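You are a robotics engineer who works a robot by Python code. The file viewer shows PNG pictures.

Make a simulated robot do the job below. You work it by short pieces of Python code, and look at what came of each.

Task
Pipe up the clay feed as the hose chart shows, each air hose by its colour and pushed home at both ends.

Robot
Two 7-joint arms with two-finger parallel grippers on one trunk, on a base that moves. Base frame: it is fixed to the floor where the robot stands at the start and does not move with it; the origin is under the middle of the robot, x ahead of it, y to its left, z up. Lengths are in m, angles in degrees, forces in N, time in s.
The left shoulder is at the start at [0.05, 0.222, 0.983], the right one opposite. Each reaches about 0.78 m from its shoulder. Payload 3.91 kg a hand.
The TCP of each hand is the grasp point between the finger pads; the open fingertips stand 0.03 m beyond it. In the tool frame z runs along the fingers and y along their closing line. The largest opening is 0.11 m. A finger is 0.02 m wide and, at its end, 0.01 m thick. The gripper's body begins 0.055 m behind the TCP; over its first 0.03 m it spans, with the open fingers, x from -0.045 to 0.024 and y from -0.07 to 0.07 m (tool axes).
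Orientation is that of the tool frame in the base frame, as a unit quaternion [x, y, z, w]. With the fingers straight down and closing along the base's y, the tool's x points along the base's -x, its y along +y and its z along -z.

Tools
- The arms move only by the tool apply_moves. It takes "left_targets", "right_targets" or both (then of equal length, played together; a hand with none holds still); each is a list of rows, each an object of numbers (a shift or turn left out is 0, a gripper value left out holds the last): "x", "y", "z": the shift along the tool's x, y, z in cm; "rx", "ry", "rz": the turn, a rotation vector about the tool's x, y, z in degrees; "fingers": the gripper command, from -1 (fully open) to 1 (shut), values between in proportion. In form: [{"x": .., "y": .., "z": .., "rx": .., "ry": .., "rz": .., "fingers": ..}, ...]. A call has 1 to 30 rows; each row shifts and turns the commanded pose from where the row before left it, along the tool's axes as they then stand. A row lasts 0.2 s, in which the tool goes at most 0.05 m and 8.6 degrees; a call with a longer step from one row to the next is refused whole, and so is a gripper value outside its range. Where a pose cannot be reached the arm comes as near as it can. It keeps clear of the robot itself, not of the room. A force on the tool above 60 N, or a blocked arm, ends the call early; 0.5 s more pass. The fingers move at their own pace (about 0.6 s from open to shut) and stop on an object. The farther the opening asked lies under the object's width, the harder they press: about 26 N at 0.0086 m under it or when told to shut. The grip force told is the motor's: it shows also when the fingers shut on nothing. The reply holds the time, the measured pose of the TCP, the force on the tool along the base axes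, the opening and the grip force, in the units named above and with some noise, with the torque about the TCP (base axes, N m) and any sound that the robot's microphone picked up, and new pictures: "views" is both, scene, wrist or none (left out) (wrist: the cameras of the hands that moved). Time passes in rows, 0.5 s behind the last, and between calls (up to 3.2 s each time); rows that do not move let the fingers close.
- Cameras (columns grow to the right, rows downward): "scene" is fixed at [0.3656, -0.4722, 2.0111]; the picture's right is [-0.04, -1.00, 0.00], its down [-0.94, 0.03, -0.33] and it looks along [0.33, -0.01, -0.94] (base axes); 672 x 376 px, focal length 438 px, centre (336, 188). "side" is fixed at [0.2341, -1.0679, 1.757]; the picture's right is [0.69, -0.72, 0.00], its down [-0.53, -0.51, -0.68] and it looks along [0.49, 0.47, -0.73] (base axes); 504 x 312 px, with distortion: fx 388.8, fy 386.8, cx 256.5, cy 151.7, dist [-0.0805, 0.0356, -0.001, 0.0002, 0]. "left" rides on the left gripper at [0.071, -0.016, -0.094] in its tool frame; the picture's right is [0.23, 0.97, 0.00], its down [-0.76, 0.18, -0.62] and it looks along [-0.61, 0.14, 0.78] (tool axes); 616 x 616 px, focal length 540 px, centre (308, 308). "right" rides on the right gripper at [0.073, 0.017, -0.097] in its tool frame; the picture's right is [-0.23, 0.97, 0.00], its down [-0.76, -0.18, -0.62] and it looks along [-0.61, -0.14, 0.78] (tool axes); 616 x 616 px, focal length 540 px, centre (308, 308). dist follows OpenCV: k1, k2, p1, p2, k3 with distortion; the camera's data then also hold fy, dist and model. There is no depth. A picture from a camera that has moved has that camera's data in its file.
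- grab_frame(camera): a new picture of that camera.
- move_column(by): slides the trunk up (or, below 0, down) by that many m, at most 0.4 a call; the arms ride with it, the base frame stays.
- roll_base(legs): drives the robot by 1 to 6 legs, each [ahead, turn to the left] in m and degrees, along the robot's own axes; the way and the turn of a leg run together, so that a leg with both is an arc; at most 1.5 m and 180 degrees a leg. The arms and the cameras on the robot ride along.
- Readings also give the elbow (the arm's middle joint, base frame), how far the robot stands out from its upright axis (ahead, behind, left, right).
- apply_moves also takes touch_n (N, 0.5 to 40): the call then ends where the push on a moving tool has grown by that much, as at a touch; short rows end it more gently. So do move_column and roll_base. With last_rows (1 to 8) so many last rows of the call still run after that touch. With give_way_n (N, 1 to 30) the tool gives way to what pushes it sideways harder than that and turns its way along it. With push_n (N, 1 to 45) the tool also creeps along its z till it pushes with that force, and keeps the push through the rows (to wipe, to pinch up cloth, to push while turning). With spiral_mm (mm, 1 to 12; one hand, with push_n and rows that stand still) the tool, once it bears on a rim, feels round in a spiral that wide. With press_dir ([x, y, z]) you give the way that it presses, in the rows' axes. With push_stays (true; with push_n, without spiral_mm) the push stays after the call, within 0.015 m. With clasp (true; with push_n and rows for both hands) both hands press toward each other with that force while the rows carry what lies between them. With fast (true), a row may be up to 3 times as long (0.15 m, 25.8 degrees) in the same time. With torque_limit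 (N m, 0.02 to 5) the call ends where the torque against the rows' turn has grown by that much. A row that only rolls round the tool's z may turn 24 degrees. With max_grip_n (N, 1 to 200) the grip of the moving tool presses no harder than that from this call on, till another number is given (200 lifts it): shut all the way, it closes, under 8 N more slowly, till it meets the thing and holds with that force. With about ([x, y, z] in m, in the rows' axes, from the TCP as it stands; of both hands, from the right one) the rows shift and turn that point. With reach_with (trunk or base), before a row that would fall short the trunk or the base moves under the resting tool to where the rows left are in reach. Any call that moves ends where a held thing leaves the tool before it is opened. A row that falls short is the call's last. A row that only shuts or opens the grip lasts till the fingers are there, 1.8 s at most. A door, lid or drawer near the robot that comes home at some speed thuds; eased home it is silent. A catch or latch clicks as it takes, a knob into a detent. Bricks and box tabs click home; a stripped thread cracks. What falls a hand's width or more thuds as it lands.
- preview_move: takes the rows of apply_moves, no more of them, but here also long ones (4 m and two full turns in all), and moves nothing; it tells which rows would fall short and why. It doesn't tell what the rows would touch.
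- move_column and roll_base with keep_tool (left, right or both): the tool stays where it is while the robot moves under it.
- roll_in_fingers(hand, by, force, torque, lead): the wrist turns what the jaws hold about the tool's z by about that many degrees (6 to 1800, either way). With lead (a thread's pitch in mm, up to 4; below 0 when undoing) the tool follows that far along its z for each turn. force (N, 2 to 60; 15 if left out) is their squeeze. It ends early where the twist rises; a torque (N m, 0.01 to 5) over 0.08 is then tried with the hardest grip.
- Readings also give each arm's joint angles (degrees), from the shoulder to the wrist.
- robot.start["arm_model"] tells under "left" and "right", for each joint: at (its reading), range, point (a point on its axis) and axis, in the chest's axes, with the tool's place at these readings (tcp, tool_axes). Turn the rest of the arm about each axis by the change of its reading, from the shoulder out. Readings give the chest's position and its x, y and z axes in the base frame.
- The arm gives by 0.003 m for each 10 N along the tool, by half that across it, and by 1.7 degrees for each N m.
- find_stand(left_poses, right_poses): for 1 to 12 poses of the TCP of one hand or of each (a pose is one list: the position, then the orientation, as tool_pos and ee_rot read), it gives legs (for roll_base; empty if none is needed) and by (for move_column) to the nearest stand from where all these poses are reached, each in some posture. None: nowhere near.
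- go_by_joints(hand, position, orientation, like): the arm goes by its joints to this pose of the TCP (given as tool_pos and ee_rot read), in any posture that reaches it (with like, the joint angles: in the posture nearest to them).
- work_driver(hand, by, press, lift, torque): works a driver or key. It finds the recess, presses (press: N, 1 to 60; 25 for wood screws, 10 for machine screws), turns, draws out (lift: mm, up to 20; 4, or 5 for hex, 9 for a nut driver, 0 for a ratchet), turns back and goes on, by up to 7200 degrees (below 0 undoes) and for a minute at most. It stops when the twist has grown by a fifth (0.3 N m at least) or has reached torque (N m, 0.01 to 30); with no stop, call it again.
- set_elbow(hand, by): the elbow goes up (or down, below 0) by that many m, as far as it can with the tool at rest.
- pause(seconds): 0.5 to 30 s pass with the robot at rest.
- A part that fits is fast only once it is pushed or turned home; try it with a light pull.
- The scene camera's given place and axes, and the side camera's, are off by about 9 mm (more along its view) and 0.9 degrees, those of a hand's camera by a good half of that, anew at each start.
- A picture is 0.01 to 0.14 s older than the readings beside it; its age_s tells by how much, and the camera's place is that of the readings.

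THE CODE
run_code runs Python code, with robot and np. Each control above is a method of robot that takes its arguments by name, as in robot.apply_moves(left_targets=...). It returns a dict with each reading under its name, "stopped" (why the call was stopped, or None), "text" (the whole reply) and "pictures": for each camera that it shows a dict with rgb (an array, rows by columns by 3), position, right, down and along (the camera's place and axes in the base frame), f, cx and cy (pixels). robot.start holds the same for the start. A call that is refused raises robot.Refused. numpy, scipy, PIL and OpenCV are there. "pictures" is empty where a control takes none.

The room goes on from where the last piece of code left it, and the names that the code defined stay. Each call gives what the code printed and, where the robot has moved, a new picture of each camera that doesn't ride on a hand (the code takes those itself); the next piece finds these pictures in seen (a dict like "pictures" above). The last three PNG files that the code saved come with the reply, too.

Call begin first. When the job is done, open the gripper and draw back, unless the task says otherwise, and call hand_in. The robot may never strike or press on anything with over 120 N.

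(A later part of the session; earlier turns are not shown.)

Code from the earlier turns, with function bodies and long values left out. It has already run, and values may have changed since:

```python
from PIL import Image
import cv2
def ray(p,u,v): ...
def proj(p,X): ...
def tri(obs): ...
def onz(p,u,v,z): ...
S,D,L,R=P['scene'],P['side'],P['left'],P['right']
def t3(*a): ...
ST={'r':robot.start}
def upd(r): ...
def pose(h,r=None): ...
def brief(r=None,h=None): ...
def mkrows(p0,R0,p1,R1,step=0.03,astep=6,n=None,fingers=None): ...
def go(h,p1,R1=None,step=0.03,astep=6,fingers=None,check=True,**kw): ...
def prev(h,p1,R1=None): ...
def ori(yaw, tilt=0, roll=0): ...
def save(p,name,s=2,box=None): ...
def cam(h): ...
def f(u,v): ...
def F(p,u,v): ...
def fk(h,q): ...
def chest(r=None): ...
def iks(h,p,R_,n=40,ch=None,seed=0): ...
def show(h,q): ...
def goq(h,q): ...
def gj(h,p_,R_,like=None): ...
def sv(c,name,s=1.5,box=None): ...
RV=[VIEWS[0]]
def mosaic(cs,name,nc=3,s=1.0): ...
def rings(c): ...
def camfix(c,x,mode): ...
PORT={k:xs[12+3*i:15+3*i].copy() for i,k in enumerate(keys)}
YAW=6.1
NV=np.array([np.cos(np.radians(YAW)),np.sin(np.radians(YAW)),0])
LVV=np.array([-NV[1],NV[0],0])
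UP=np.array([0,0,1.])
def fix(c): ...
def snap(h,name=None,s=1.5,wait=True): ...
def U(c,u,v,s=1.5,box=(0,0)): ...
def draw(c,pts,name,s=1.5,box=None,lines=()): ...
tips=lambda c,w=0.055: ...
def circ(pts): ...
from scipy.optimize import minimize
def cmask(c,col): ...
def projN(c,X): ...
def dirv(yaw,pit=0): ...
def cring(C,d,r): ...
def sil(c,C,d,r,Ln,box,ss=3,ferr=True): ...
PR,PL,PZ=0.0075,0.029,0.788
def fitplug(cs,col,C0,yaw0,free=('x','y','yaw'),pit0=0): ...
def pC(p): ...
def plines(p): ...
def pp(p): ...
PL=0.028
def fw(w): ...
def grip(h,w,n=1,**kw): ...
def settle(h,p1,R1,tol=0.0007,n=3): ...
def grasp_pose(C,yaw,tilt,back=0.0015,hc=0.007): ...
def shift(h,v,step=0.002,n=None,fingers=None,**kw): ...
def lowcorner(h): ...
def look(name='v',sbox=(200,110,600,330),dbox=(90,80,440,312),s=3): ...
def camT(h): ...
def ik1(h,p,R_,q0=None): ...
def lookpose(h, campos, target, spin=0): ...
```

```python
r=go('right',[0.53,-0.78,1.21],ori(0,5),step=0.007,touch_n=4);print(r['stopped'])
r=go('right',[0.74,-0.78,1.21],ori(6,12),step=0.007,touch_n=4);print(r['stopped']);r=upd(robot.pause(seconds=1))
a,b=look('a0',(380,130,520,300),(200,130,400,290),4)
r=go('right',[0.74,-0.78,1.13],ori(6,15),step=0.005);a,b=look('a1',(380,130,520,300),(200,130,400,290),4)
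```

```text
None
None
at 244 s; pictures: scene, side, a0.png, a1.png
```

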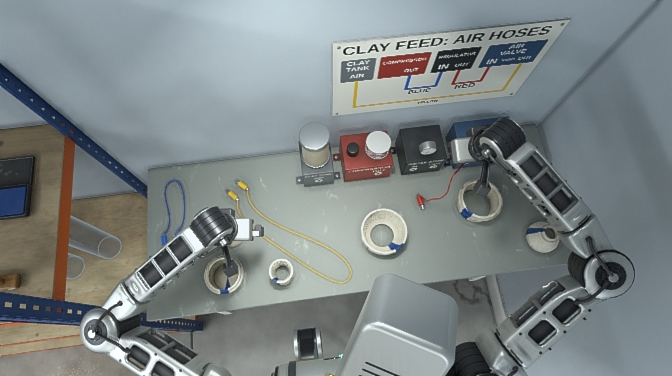

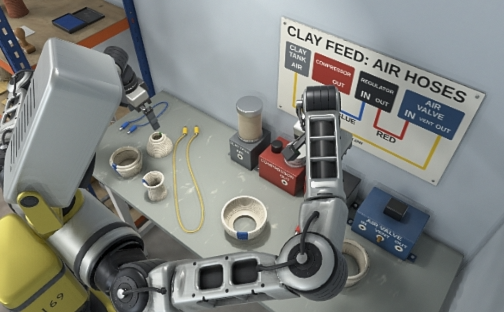

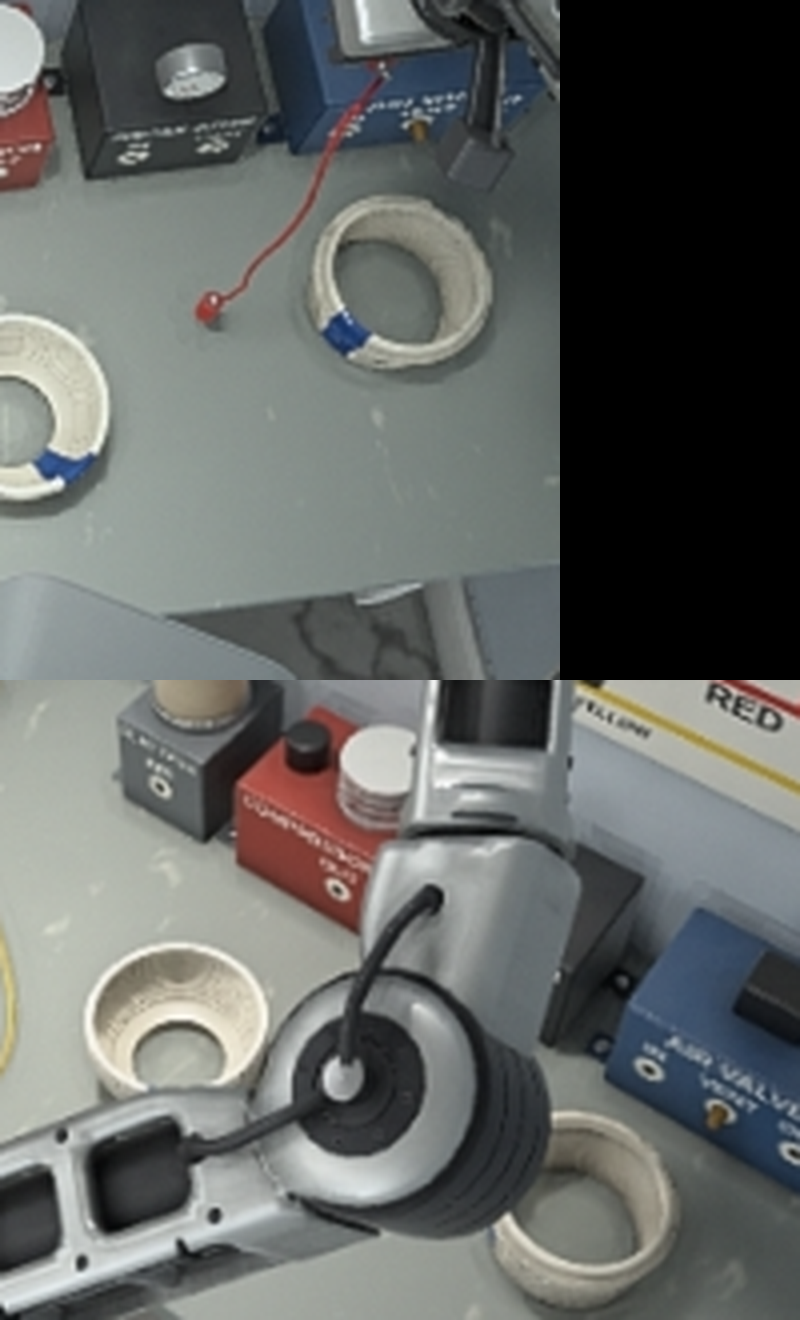

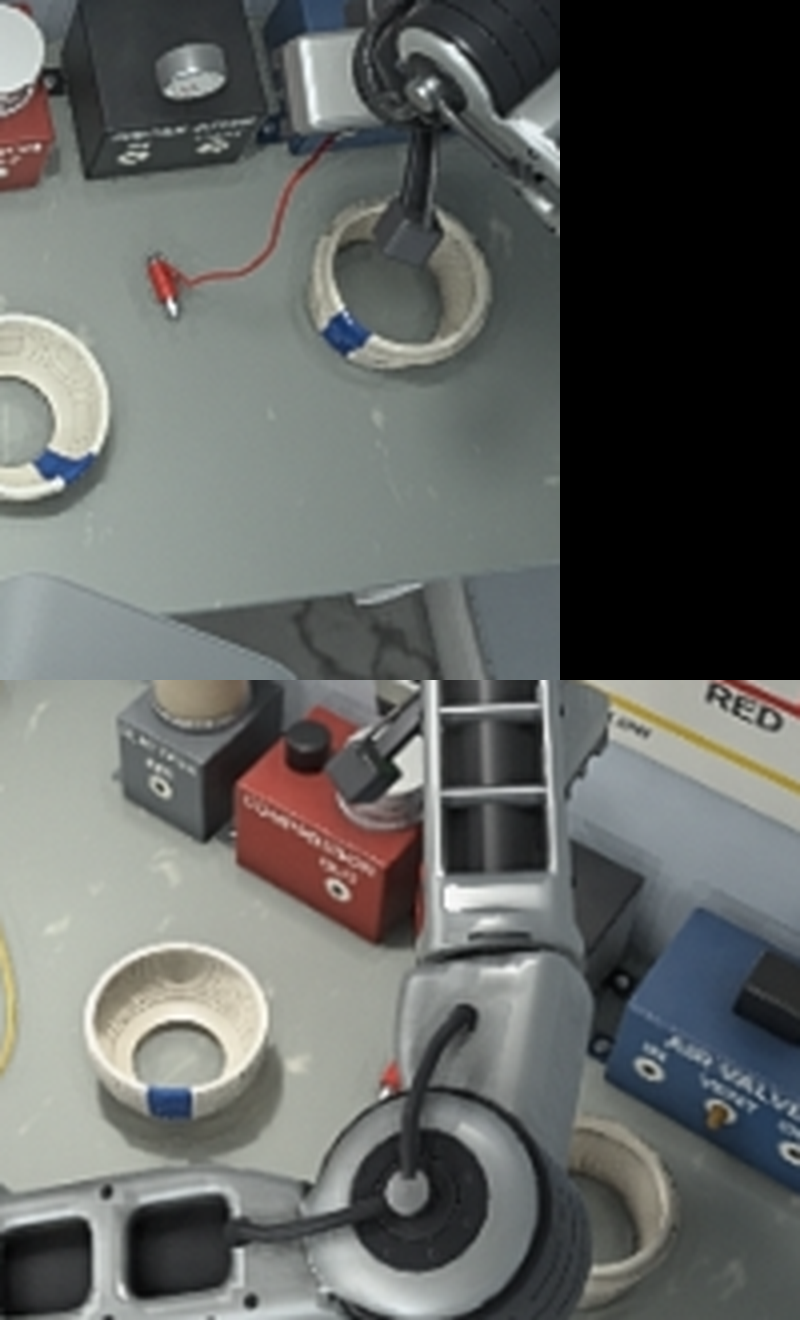

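```python
r=go('right',[0.79,-0.78,1.215],ori(6,15),step=0.005);r=upd(robot.pause(seconds=2))
ims=[]
def sc(box=(380,130,520,260),s=3):
    return np.array(Image.fromarray(cam('scene')['rgb']).crop(box).resize(((box[2]-box[0])*s,(box[3]-box[1])*s),Image.LANCZOS))
ims.append(sc())
for p_ in ([0.765,-0.78,1.19],[0.735,-0.78,1.175],[0.71,-0.78,1.155],[0.70,-0.78,1.13]):
    r=go('right',p_,ori(6,15),step=0.004);ims.append(sc())
Image.fromarray(np.hstack(ims)).save('a0.png')
```

```text
at 263 s; pictures: scene, side
```

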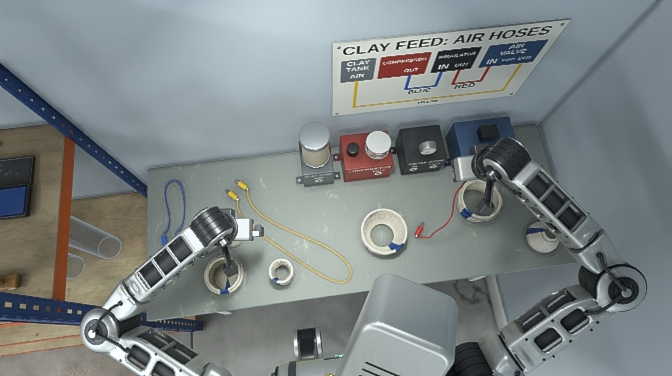

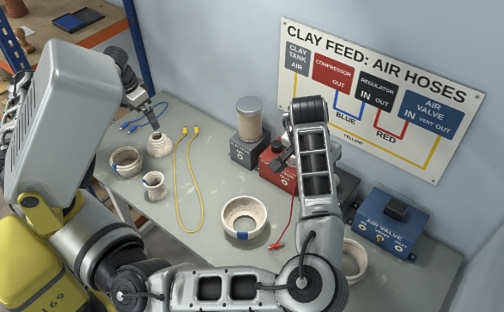

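```python
def tplug(h,Ct,dt):
    p,R_=pose(h);return p+R_.apply(Ct),R_.apply(dt)
ims=[sc()]
for p_ in ([0.70,-0.78,1.05],[0.70,-0.78,0.97],[0.72,-0.785,0.90]):
    r=go('right',p_,ori(6,15),step=0.007);ims.append(sc())
Image.fromarray(np.vstack([np.hstack(ims[:2]),np.hstack(ims[2:])])).save('a0.png');c=snap('right','a1',1.5);brief(h='right')
```

```text
right pos [0.7191, -0.7863, 0.9001] q [-0.05, 0.99, 0.009, 0.133] F [-0.1, 0.4, 0.0] w 0.0136 gf 25.8 J [108.7, 61.3, -121.5, 106.0, -96.4, 62.0, -134.6] elb [0.4671, -0.9807, 1.1645]
stopped: None | base [0.2172, -0.5245, 5.3] out [0.501, 0.293, 0.535, 0.546] chest [0.2206, -0.5256, 1.1248] t 271.9
   left_mean force : [0.05, -0.02, 0.19]
   right_mean force : [0.02, -0.29, 0.03]
at 272 s; pictures: scene, side, a0.png, a1.png
```

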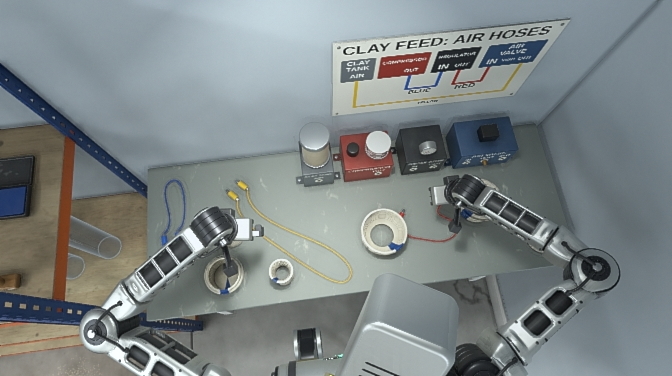

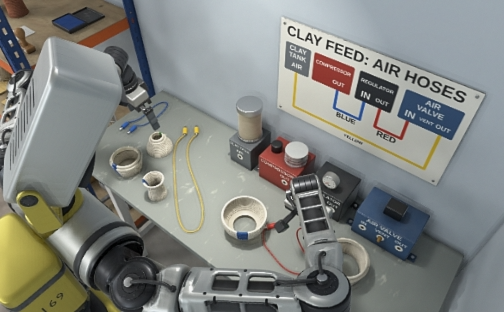

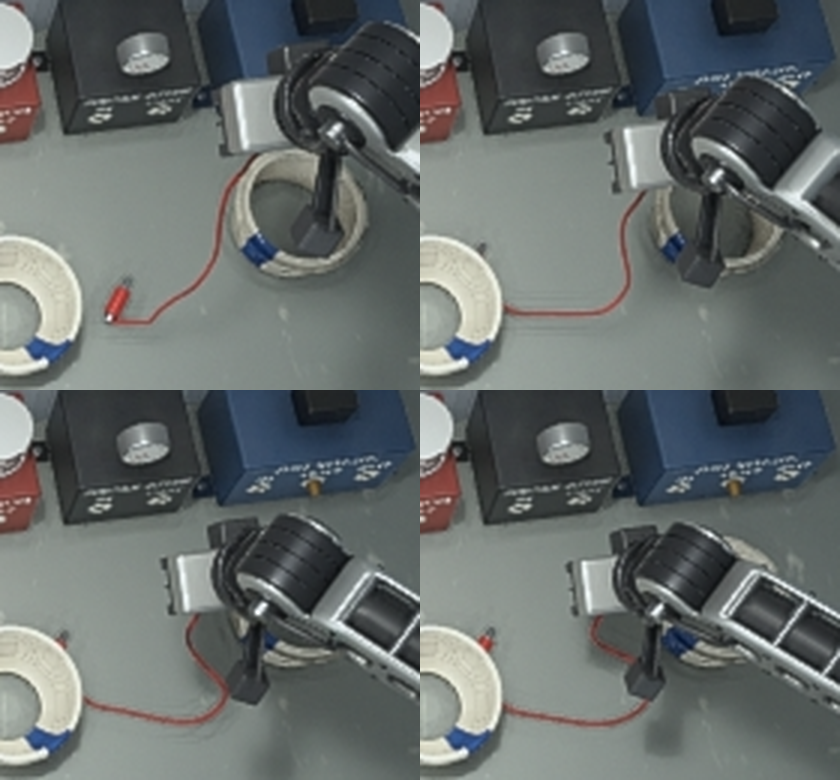

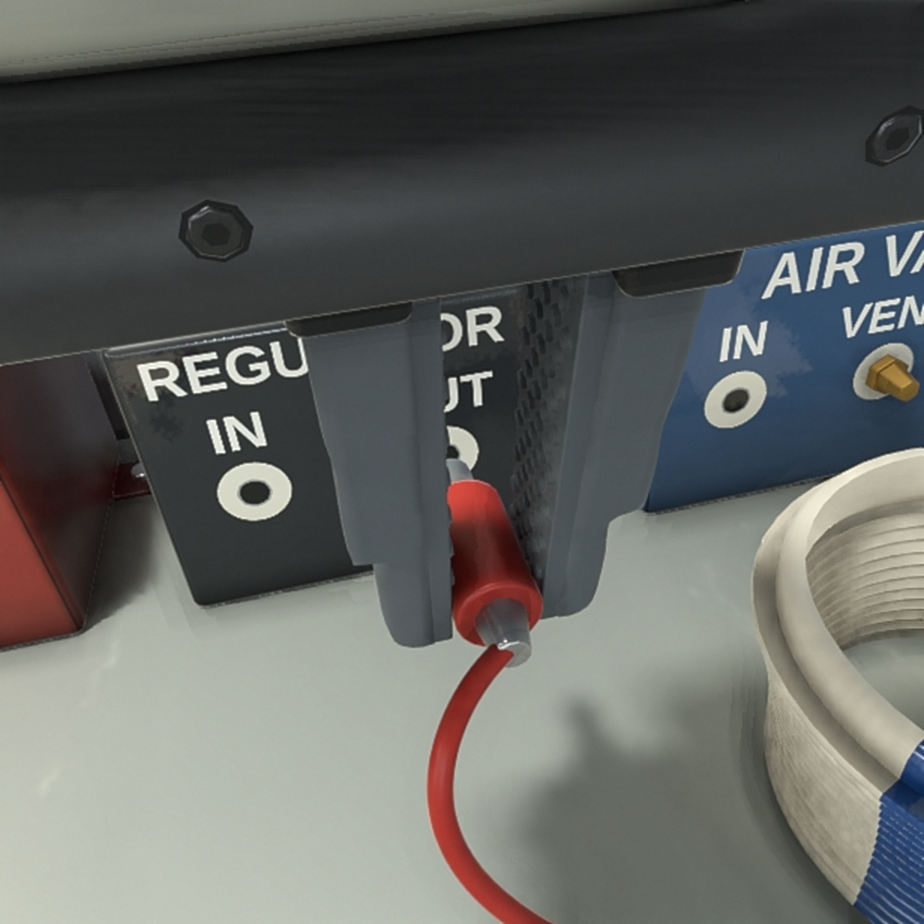

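```python
ims=[]
bx=(370,170,520,290)
for p_ in ([0.68,-0.86,1.02],[0.66,-0.93,1.09],[0.65,-0.97,1.09],[0.65,-1.01,1.04]):
    r=go('right',p_,ori(-15,15),step=0.007);ims.append(sc(bx))
Image.fromarray(np.vstack([np.hstack(ims[:2]),np.hstack(ims[2:])])).save('a0.png');brief(h='right')
```

```text
right pos [0.6485, -1.0085, 1.0382] q [0.129, 0.984, -0.018, 0.126] F [0.4, 0.0, -0.1] w 0.0136 gf 26.1 J [128.7, 91.1, -109.3, 98.2, -94.8, 96.2, -153.8] elb [0.3326, -1.0368, 1.1242]
stopped: None | base [0.2172, -0.5245, 5.3] out [0.439, 0.293, 0.535, 0.577] chest [0.2206, -0.5252, 1.1234] t 284.8
   right joints allow a turn about the tool's z of : [320.0, -10.0]
at 285 s; pictures: scene, side, a0.png
```

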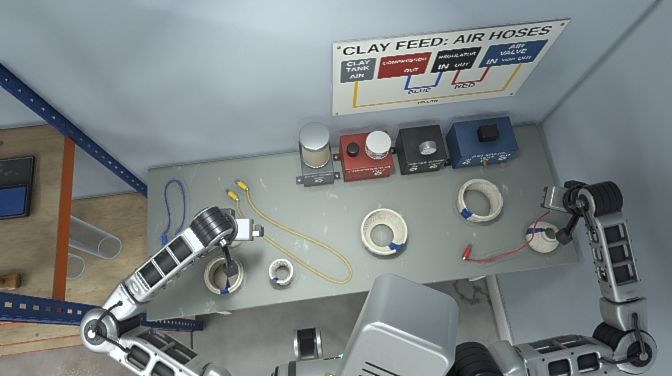

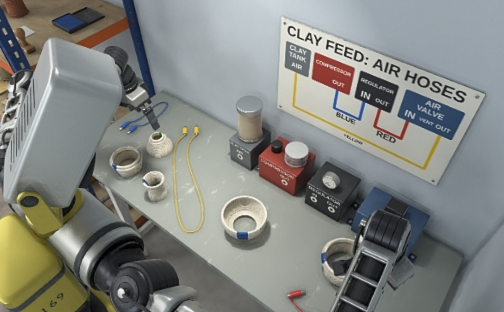

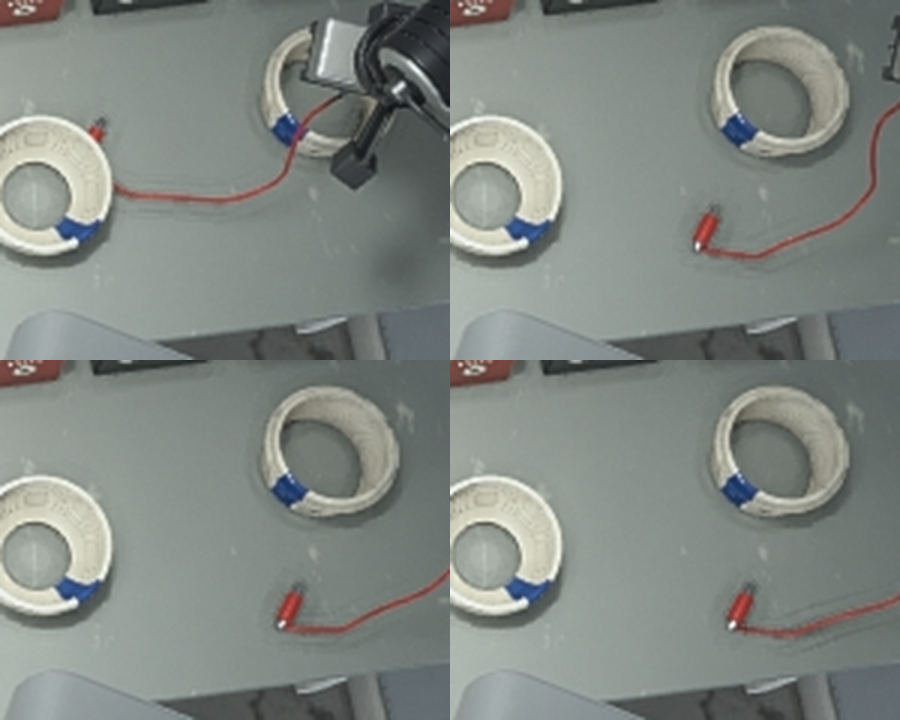

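```python
ims=[]
bx=(370,150,540,290)
for p_,yw in (([0.69,-0.98,0.96],-10),([0.75,-0.92,0.95],0),([0.77,-0.85,0.94],6),([0.76,-0.79,0.92],6)):
    r=go('right',p_,ori(yw,15),step=0.007);ims.append(sc(bx))
Image.fromarray(np.vstack([np.hstack(ims[:2]),np.hstack(ims[2:])])).save('a0.png');brief(h='right');c=snap('right','a1',1.2)
```

```text
right pos [0.7607, -0.789, 0.9181] q [-0.05, 0.99, 0.007, 0.13] F [0.1, -0.8, -0.9] w 0.0136 gf 25.7 J [107.3, 56.5, -117.7, 95.1, -90.8, 64.2, -142.0] elb [0.4861, -0.9602, 1.1689]
stopped: None | base [0.2172, -0.5245, 5.3] out [0.541, 0.293, 0.535, 0.531] chest [0.2214, -0.525, 1.1232] t 295.9
   right joints allow a turn about the tool's z of : [310.0, -30.0]
at 299 s; pictures: scene, side, a0.png, a1.png
```

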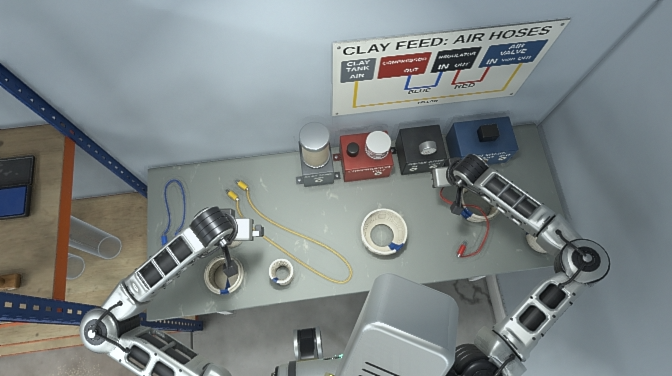

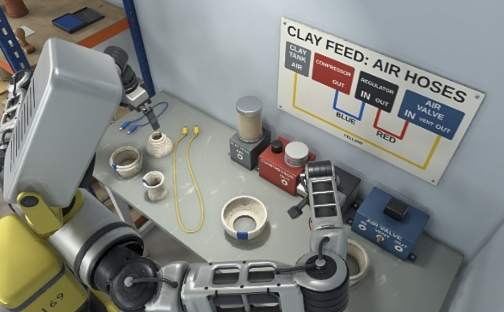

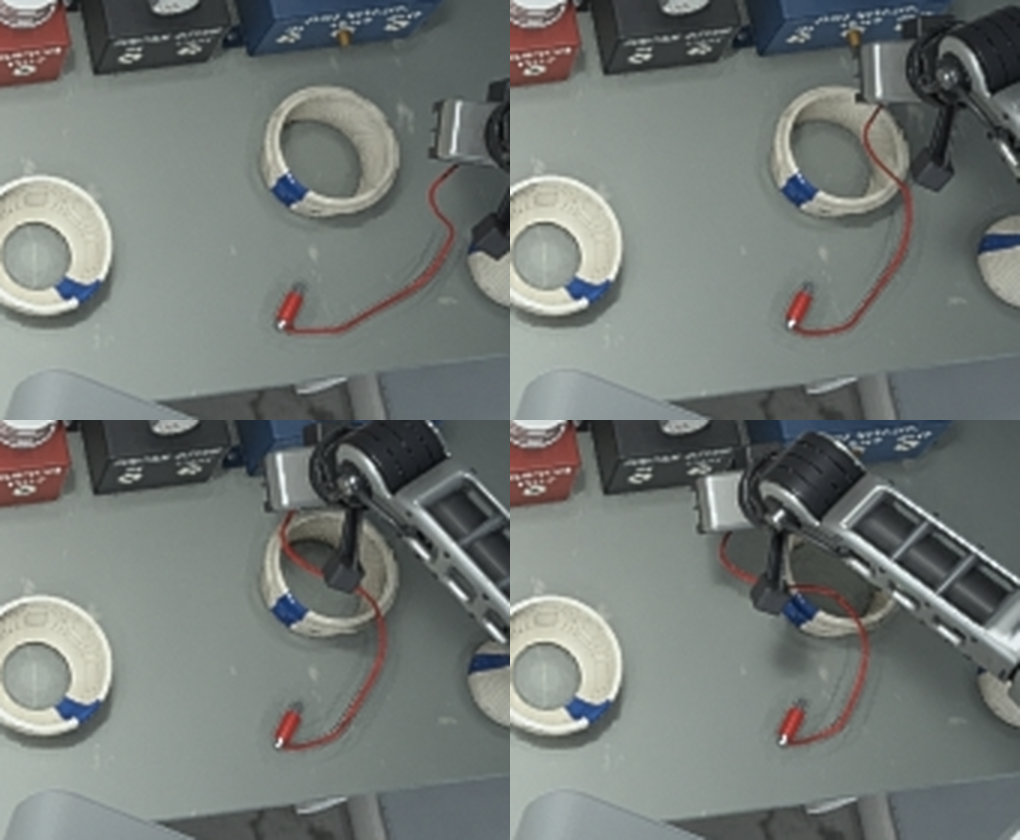

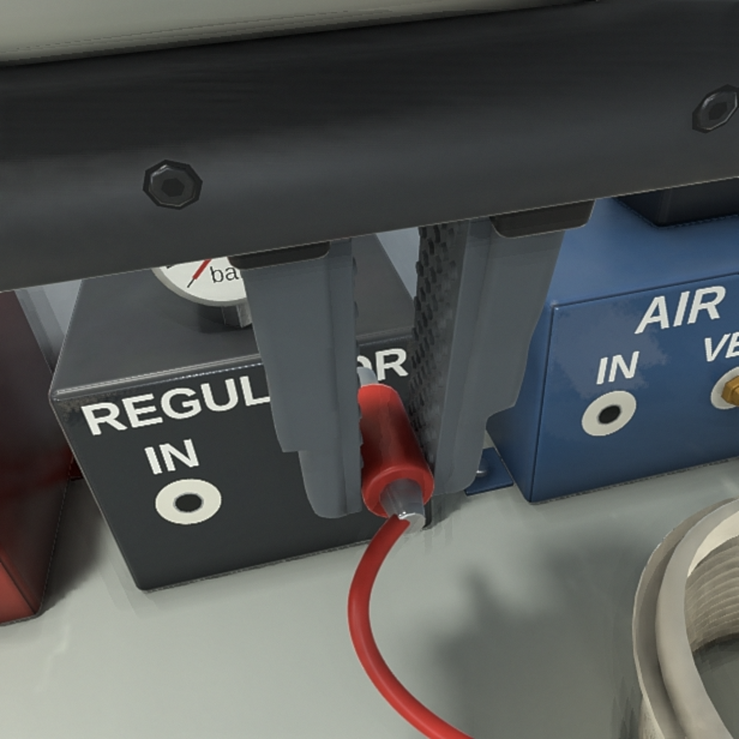

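```python
def inhand(c,col,tilt,free=('a',),x0=None,show=None):
    h=c['h'];t=np.radians(tilt);sg=1 if h=='right' else -1
    f0=np.array([-np.cos(t),0,np.sin(t)]);u0=np.array([-np.sin(t),0,-np.cos(t)])
    corner=np.array([0.01,0,0.03])
    base=dict(a=0.0098,u=0.007,y=0.0,pit=0.0);base.update(x0 or {});sc_=dict(a=.002,u=.002,y=.001,pit=4)
    T=lambda v:c['tp']+c['tR'].apply(v)
    def geo(p):
        q=np.radians(p['pit']);return corner+f0*p['a']+u0*p['u']+np.array([0,p['y'],0]),f0*np.cos(q)+u0*np.sin(q)
    uv=proj(c,T(geo(base)[0]));b=(int(uv[0])-70,int(uv[1])-80,int(uv[0])+70,int(uv[1])+80)
    M=cmask(c,col)[b[1]:b[3],b[0]:b[2]];Wt=np.ones(M.shape,np.uint8)
    poly=projN(c,[T([x,sg*y,z]) for x in(-.011,.011) for y in(0.0058,0.02) for z in(-0.02,0.031)])-b[:2]
    cv2.fillConvexPoly(Wt,cv2.convexHull(poly.astype(np.int32)),0)
    def par(x):
        p=dict(base)
        for k,v in zip(free,x):p[k]+=v*sc_[k]
        return p
    def cost(x):
        C,d=geo(par(x));return (Wt*(sil(c,T(C),c['tR'].apply(d),PR,PL,b)-M)**2).sum()
    n=len(free);s=minimize(cost,np.zeros(n),method='Nelder-Mead',options=dict(initial_simplex=np.r_[np.zeros((1,n)),np.eye(n)],xatol=0.02,fatol=0.2,maxfev=400))
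    p=par(s.x);C,d=geo(p);print('inhand',pp(p),round(s.fun));return C,d,p
def hlines(c,C,d,tp=None):
    p,R_=tp or (c['tp'],c['tR']);C=p+R_.apply(C);d=R_.apply(d)
    return [cring(C+d*PL/2,d,PR),cring(C-d*PL/2,d,PR),cring(C+d*(PL/2+TL),d,0.003),cring(C-d*(PL/2+.008),d,0.003)]
TL=0.0145
for fr in(('a',),('a','y'),('a','y','u'),('a','y','u','pit')):
    Ct,dt,ph=inhand(c,'red',15,fr)
Ct,dt,ph=inhand(c,'red',15,('a','y'))
def pose_for(Ct,dt,tip,yaw=None,pit=0):
    # tool pose that puts the plug's tip at tip, its axis along the port's
    yaw=YAW if yaw is None else yaw
    tl=np.degrees(np.arctan2(dt[2],-dt[0]));R_=ori(yaw,tl+pit)
    return np.array(tip)-R_.apply(Ct+dt*(PL/2+TL)),R_
p_,R_=pose_for(Ct,dt,PORT['rout']-NV*0.015);print(p_)
go('right',p_+[0,0,0.02],R_,step=0.008,touch_n=4);go('right',p_,R_,step=0.004,touch_n=4)
c=snap('right');draw(c,list(PORT.values()),'a0',3,(120,220,560,480),hlines(c,Ct,dt));brief(h='right')
```

```text
inhand {'a': 0.0116, 'u': 0.007, 'y': 0.0, 'pit': 0.0} 859
inhand {'a': 0.0115, 'u': 0.007, 'y': -0.0005, 'pit': 0.0} 672
inhand {'a': 0.013, 'u': 0.0054, 'y': -0.0009, 'pit': 0.0} 660
inhand {'a': 0.0147, 'u': 0.004, 'y': -0.0013, 'pit': 2.4494} 632
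inhand {'a': 0.0115, 'u': 0.007, 'y': -0.0005, 'pit': 0.0} 672
[ 0.782  -0.7882  0.8501]
right pos [0.7831, -0.7884, 0.8511] q [-0.054, 0.99, 0.005, 0.131] F [0.1, -0.7, -0.6] w 0.0136 gf 25.9 J [99.5, 50.6, -121.0, 86.5, -92.0, 54.6, -143.3] elb [0.5121, -0.9407, 1.1428]
stopped: None | base [0.2172, -0.5245, 5.3] out [0.564, 0.293, 0.535, 0.512] chest [0.2207, -0.5248, 1.1224] t 303.8
   left_mean force : [0.13, -0.49, -0.07]
   right_mean force : [-0.18, 0.48, -0.22]
at 304 s; pictures: scene, side, a0.png
```

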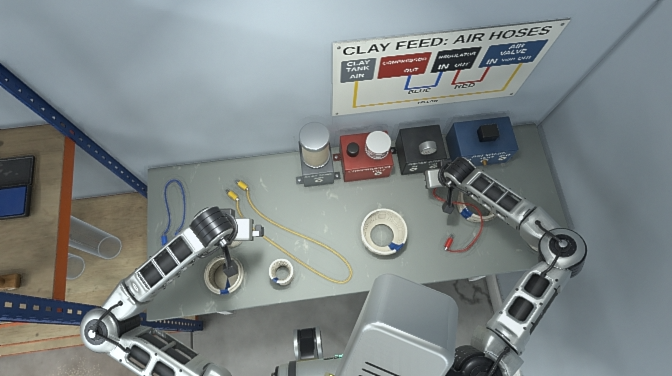

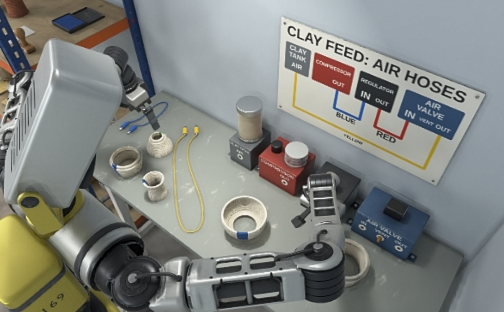

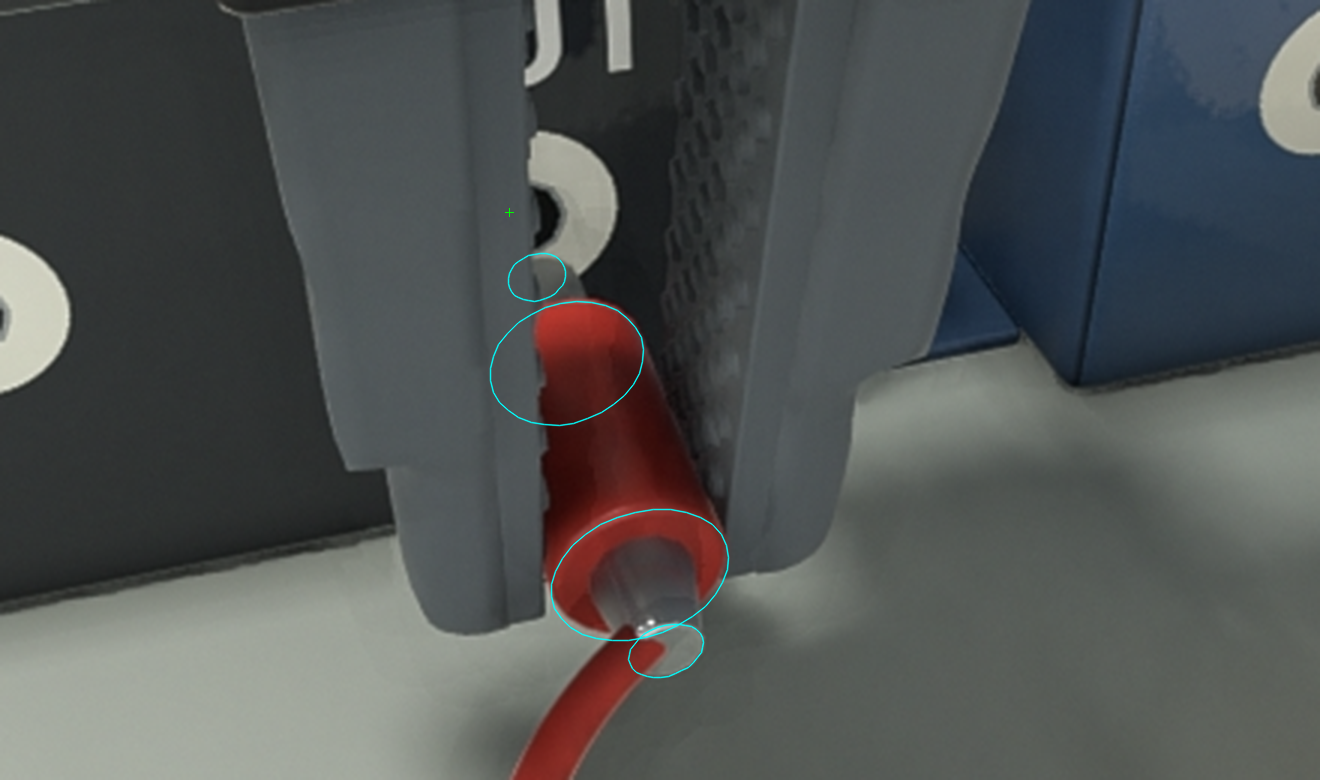

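```python
from scipy.ndimage import map_coordinates
def occl(c,Ct,dt):
    T=lambda v:c['tp']+c['tR'].apply(v);m=np.zeros((616,616),np.uint8);w=c['w']/2
    for sg in(1,-1):
        cv2.fillConvexPoly(m,cv2.convexHull(projN(c,[T([x,sg*y,z]) for x in(-.0115,.0115) for y in(w-0.0012,w+0.022) for z in(-0.05,0.031)]).astype(np.int32)),1)
    if Ct is not None:
        C=T(Ct);d=c['tR'].apply(dt)
        cv2.fillConvexPoly(m,cv2.convexHull(projN(c,np.r_[cring(C+d*(PL/2+.001),d,PR+.0007),cring(C-d*PL/2,d,PR+.0007)]).astype(np.int32)),1)
        cv2.fillConvexPoly(m,cv2.convexHull(projN(c,np.r_[cring(C+d*(PL/2+TL),d,.0047),cring(C,d,.0047)]).astype(np.int32)),1)
    return m
def portfit(c,name,Ct=None,dt=None,ro=0.011,ri=0.0051,rng=0.004):
    g=c['rgb'].min(2).astype(float);m=occl(c,Ct,dt).astype(float)
    a=np.arange(-0.017,0.01701,0.00025);A,B=np.meshgrid(a,a)
    X=PORT[name]+A.reshape(-1,1)*LVV+B.reshape(-1,1)*UP;uv=projN(c,X)-0.5
    I=map_coordinates(g,[uv[:,1],uv[:,0]],order=1).reshape(A.shape);V=map_coordinates(m,[uv[:,1],uv[:,0]],order=1,cval=1).reshape(A.shape)<0.01
    V&=B<0.0135
    best=(-9,0,0)
    for dl in np.arange(-rng,rng+1e-6,0.0002):
        for du in np.arange(-rng,rng+1e-6,0.0002):
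            rr=np.hypot(A[V]-dl,B[V]-du);Tm=np.clip((ro-rr)/0.0005+.5,0,1)*np.clip((rr-ri)/0.0005+.5,0,1)
            if Tm.std()>0:
                k=np.corrcoef(Tm,I[V])[0,1]
                if k>best[0]:best=(k,dl,du)
    return PORT[name]+best[1]*LVV+best[2]*UP,best
def align(h,name,Ct,dt,dist,show=None):
    c=snap(h);Pp,b=portfit(c,name,Ct,dt);tip=c['tp']+c['tR'].apply(Ct+dt*(PL/2+TL));e=Pp-tip;d=c['tR'].apply(dt)
    print('ring',np.round(b,4),'port-tip: ahead %.1f left %.1f up %.1f mm'%(e@NV*1e3,e@LVV*1e3,e@UP*1e3),'yaw %.1f pitch %.1f'%(np.degrees(np.arctan2(d[1],d[0])),np.degrees(np.arcsin(d[2]))))
    if show: draw(c,[Pp],show,3,(120,220,560,480),hlines(c,Ct,dt)+[cring(Pp,NV,0.011),cring(Pp,NV,0.0051)])
    return e-NV*dist
print(portfit(fix(RV[4]),'rout'),portfit(fix(RV[4]),'rin'))
e=align('right','rout',Ct,dt,0.004);shift('right',e,0.002,touch_n=3)
e=align('right','rout',Ct,dt,0.004,'a0')
```

```text
Traceback (most recent call last):
  File "code46", line 31, in <module>
    print(portfit(fix(RV[4]),'rout'),portfit(fix(RV[4]),'rin'))
          ~~~~~~~^^^^^^^^^^^^^^^^^^^
  File "code46", line 13, in portfit
    g=c['rgb'].min(2).astype(float);m=occl(c,Ct,dt).astype(float)
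                                      ~~~~^^^^^^^^^
  File "code46", line 4, in occl
    T=lambda v:c['tp']+c['tR'].apply(v);m=np.zeros((616,616),np.uint8);w=c['w']/2
                                                                         ~^^^^^
KeyError: 'w'
at 304 s; pictures: none, as the robot has not moved
```

```python
c=fix(RV[4]);c['w']=0.11
print(portfit(c,'rout'),portfit(c,'rin'))
e=align('right','rout',Ct,dt,0.004);shift('right',e,0.002,touch_n=3)
e=align('right','rout',Ct,dt,0.004,'a0')
```

```text
(array([ 0.8348, -0.7827,  0.8256]), (np.float64(0.9764090275481399), np.float64(0.0004000000000000019), np.float64(1.734723475976807e-18))) (array([ 0.8288, -0.7232,  0.8255]), (np.float64(0.9760442680500238), np.float64(0.00020000000000000226), np.float64(1.734723475976807e-18)))
ring [ 0.9884 -0.001  -0.001 ] port-tip: ahead 13.9 left -0.7 up -2.0 mm yaw 6.2 pitch 0.1
ring [ 0.9518 -0.0008  0.    ] port-tip: ahead 2.8 left 0.2 up 0.3 mm yaw 6.2 pitch 0.1
at 307 s; pictures: scene, side, a0.png
```

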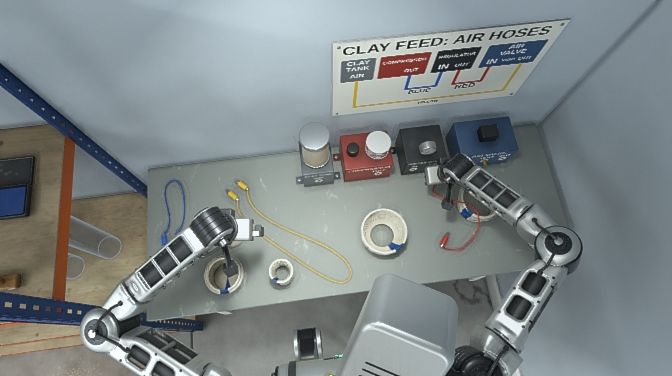

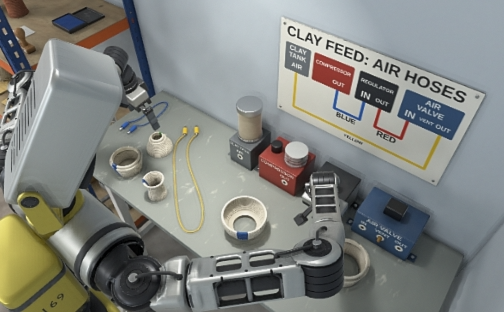

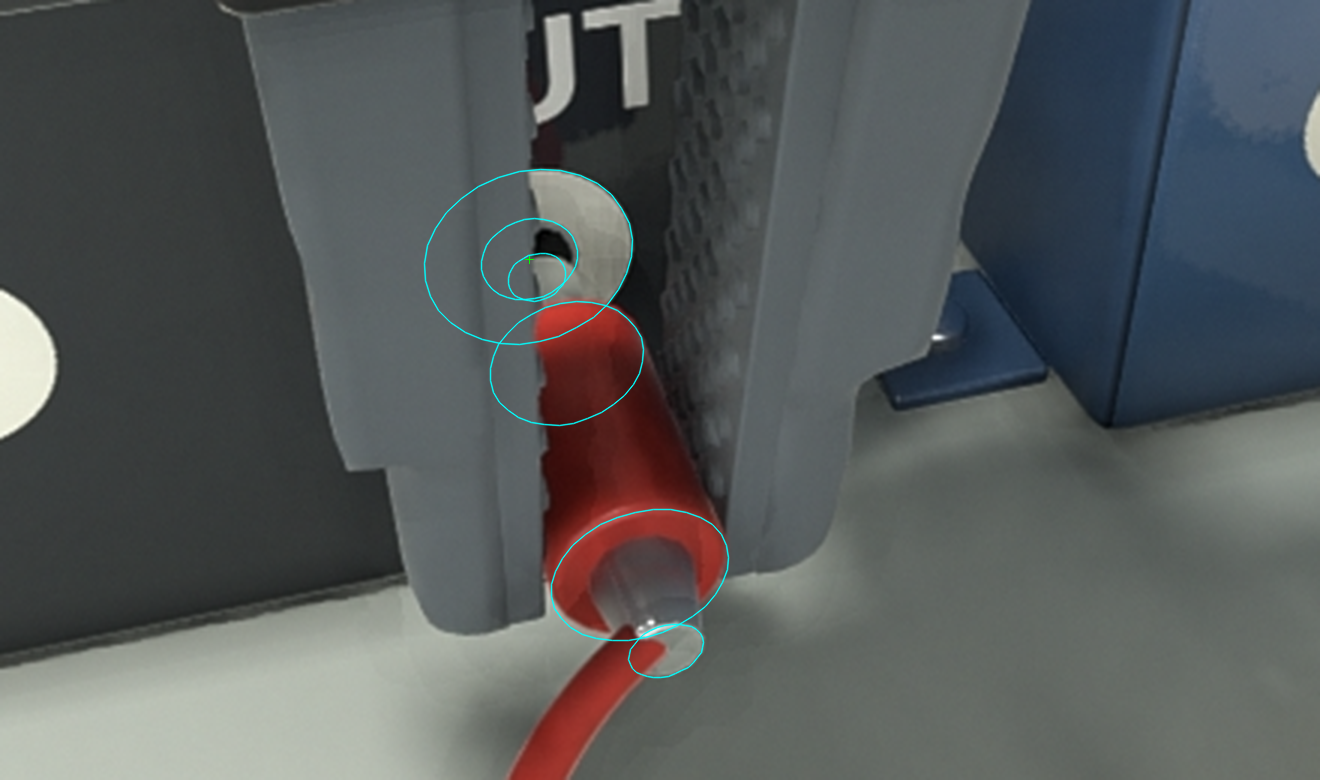

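```python
def depth(h,name,Ct,dt):
    p,R_=pose(h);e=p+R_.apply(Ct+dt*(PL/2+TL))-PORT[name];return np.array([e@NV,e@LVV,e@UP])*1000
def FN(r,h):
    f=np.array(r.get(h+'_mean force',r[h+'_force']));return np.array([f@NV,f@LVV,f@UP])
def extras(r): return {k:v for k,v in r.items() if k not in robot.start and 'mean force' not in k and 'joints allow' not in k}
def pushstep(h,name,Ct,dt,mm,**kw):
    p0,R0=pose(h);rows=mkrows(p0,R0,p0+NV*mm/1000,R0,0.0007)+[{},{},{}]
    r=upd(robot.apply_moves(**{h+'_targets':rows},**kw))
    print('depth',depth(h,name,Ct,dt).round(1),'F',FN(r,h).round(1),'T',r[h+'_torque'],'w',r[h+'_gripper_width'],r['stopped'] or '',extras(r) or '');return r
for i in range(9):
    r=pushstep('right','rout',Ct,dt,2)
    if np.linalg.norm(FN(r,'right'))>6 or r['stopped']:break
c=snap('right');draw(c,[],'a0',3,(120,220,560,480),hlines(c,Ct,dt)+[cring(PORT['rout'],NV,0.011)])
```

```text
depth [-1.4 -0.9 -0.9] F [-0.  -0.2 -0.2] T [0.02, 0.0, 0.04] w 0.0136  
depth [-0.2  0.5  0.1] F [ 0.3  0.3 -0.1] T [-0.01, 0.01, -0.02] w 0.0136  
depth [-0.2 -0.2 -0.5] F [-0.3  0.3  0. ] T [0.02, 0.01, -0.02] w 0.0136  
depth [ 3.4 -0.4 -1.4] F [-0.9 -1.1 -1.2] T [-0.07, 0.08, -0.07] w 0.0136  
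depth [ 4.6  0.  -1. ] F [-2.7 -0.8 -0.1] T [-0.03, 0.1, -0.05] w 0.0136  
depth [ 7.8 -1.3 -1.2] F [-3.1 -1.8 -0.8] T [-0.05, 0.09, -0.06] w 0.0136  
depth [ 7.8 -0.3 -1.7] F [-3.3 -1.3 -0.5] T [-0.04, 0.11, -0.05] w 0.0136  
depth [ 8.8 -1.  -0.9] F [-6.1 -0.3  1.5] T [-0.02, 0.1, -0.02] w 0.0136
at 318 s; pictures: scene, side, a0.png
```

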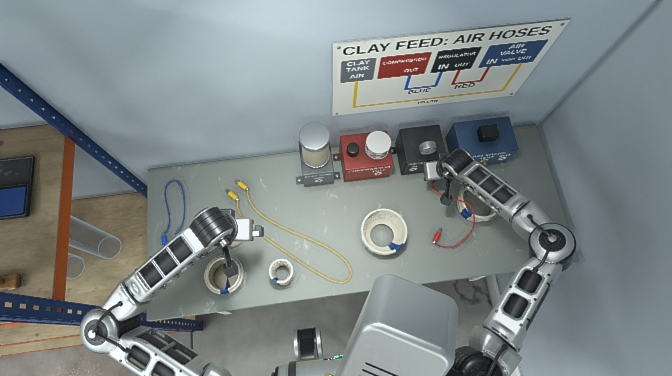

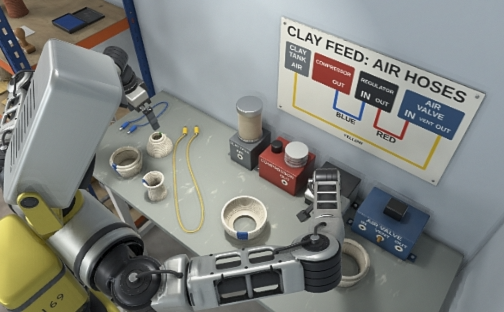

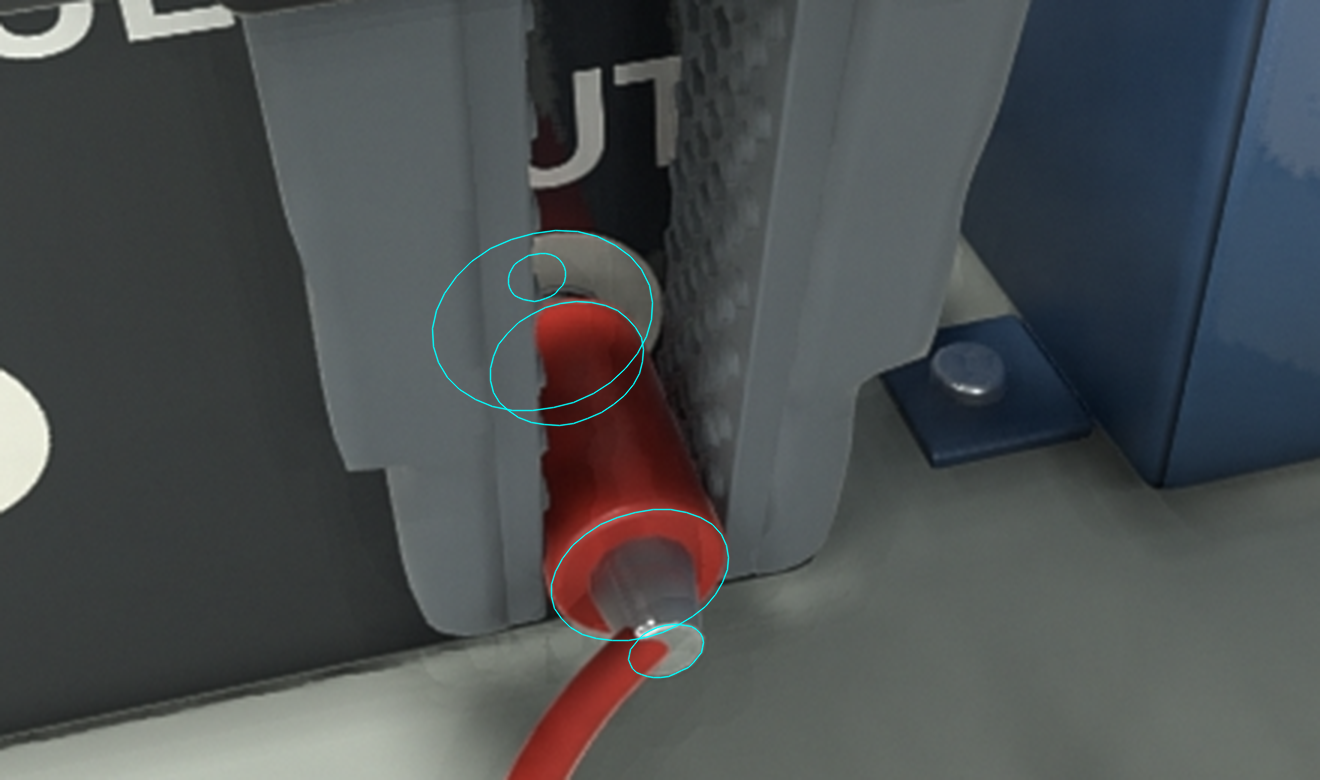

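```python
for i in range(9):
    r=pushstep('right','rout',Ct,dt,1.5)
    if np.linalg.norm(FN(r,'right'))>17 or r['stopped']:break
c=snap('right');draw(c,[],'a0',3,(120,220,560,480),hlines(c,Ct,dt)+[cring(PORT['rout'],NV,0.011)]);print(r['text'][-500:])
```

```text
depth [ 9.4 -0.3 -0.5] F [-9.5 -1.5  1. ] T [-0.03, 0.16, -0.06] w 0.0136  
depth [10.6  0.4 -1.1] F [-11.5   0.3   1.4] T [-0.01, 0.22, 0.02] w 0.0136  
depth [12.2 -0.6 -1.1] F [-9.4 -1.1  2.3] T [-0.04, 0.11, -0.07] w 0.0136  
depth [13.4  1.  -1.7] F [-9.  -1.1  1.3] T [-0.06, 0.17, -0.02] w 0.0136  {'heard': 'snap'}
depth [14.5 -0.1 -0.8] F [-9.1 -1.2  1.2] T [-0.03, 0.18, -0.05] w 0.0136  
depth [14.6 -0.  -0.9] F [-13.5  -1.7   3.4] T [-0.07, 0.2, -0.06] w 0.0136  
depth [14.6 -0.1 -0.9] F [-18.   -1.6   3.1] T [-0.04, 0.2, -0.04] w 0.0136  
[-0.04, 0.2, -0.04]
right_gripper_width: 0.0136
right_grip_force: 26.3
right_joint angles: [96.3, 45.2, -118.5, 76.0, -87.4, 55.8, -149.3]
right_elbow: [0.5312, -0.9143, 1.1377]
right joints allow a turn about the tool's z of: [320.0, -20.0]
trunk travel left (down, up): [-0.365, 0.117]
robot x, y, heading: [0.2172, -0.5245, 5.2]
stands out: [0.594, 0.293, 0.535, 0.491]
chest position: [0.218, -0.525, 1.1226]
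chest axes: [[0.9956, 0.0932, 0.0019], [-0.0932, 0.9957, 0.0], [-0.0019, -0.0002, 1.0]]
at 328 s; pictures: scene, side, a0.png
```

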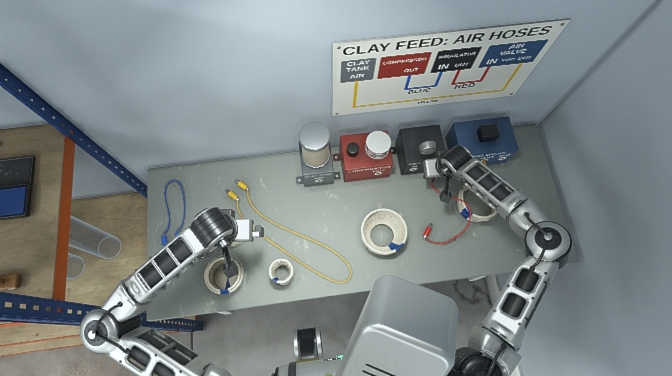

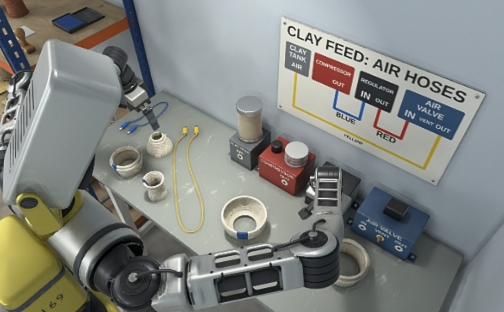

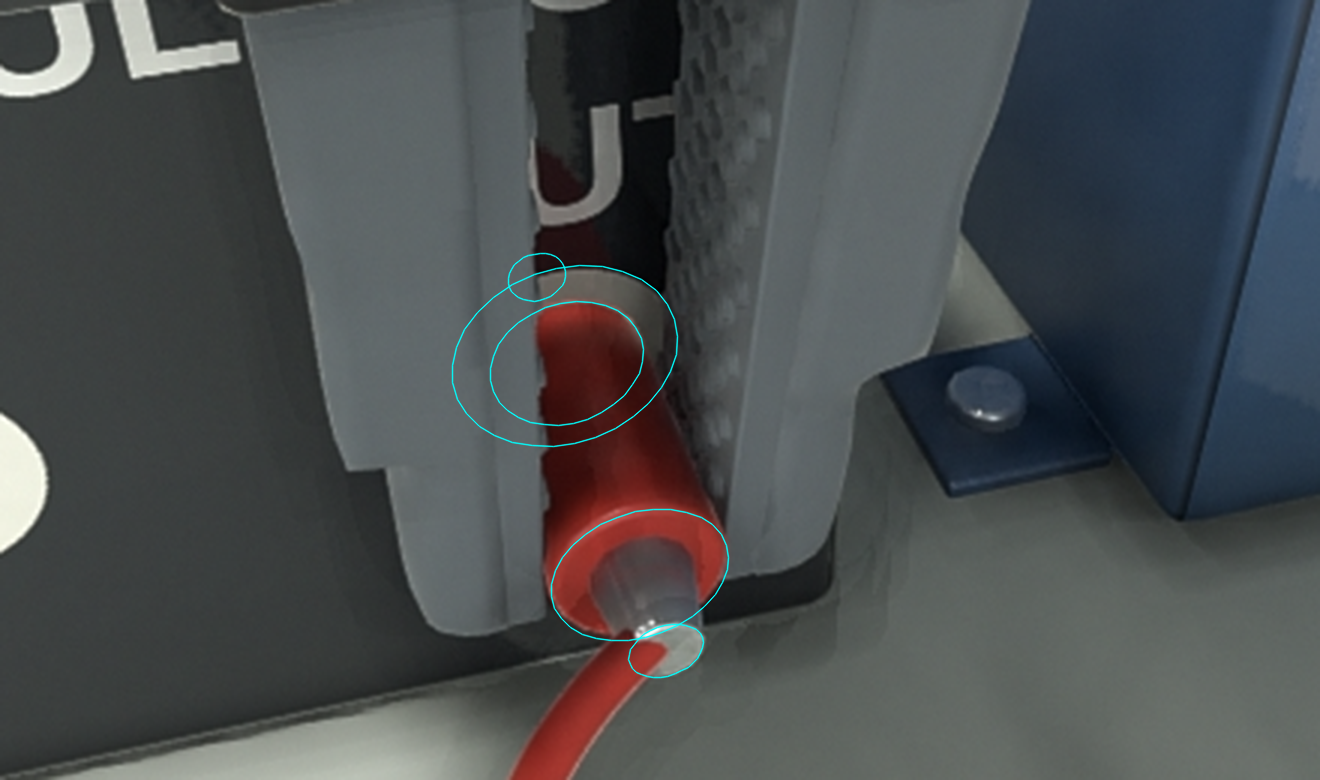

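```python
def release(h,name,Ct,dt,w=0.03):
    for i in range(4):
        f=FN(ST['r'],h)[0]
        if f>-2.5:break
        pushstep(h,name,Ct,dt,max(-4,f/3.6))
    grip(h,w,2);p,R_=pose(h)
    go(h,p-NV*0.008+UP*0.03,R_,step=0.008,touch_n=4);r=go(h,p-NV*0.03+UP*0.09,R_,step=0.02)
release('right','rout',Ct,dt);grip('right',0.08)
c=snap('right','a0',1.5)
go('right',[0.63,-0.76,0.93],ori(-20,5));c=snap('right','a1',1.5);print(onz(S,428,231,0.788))
```

```text
depth [14.5 -0.1 -0.9] F [-9.3 -0.7 -0.6] T [-0.06, 0.18, -0.03] w 0.0136  
depth [14.6 -0.  -0.9] F [-2.3 -0.3 -2.2] T [-0.03, 0.13, -0.03] w 0.0136  
go err right 0.0052 0.3
[ 0.6506 -0.7458  0.788 ]
at 339 s; pictures: scene, side, a0.png, a1.png
```

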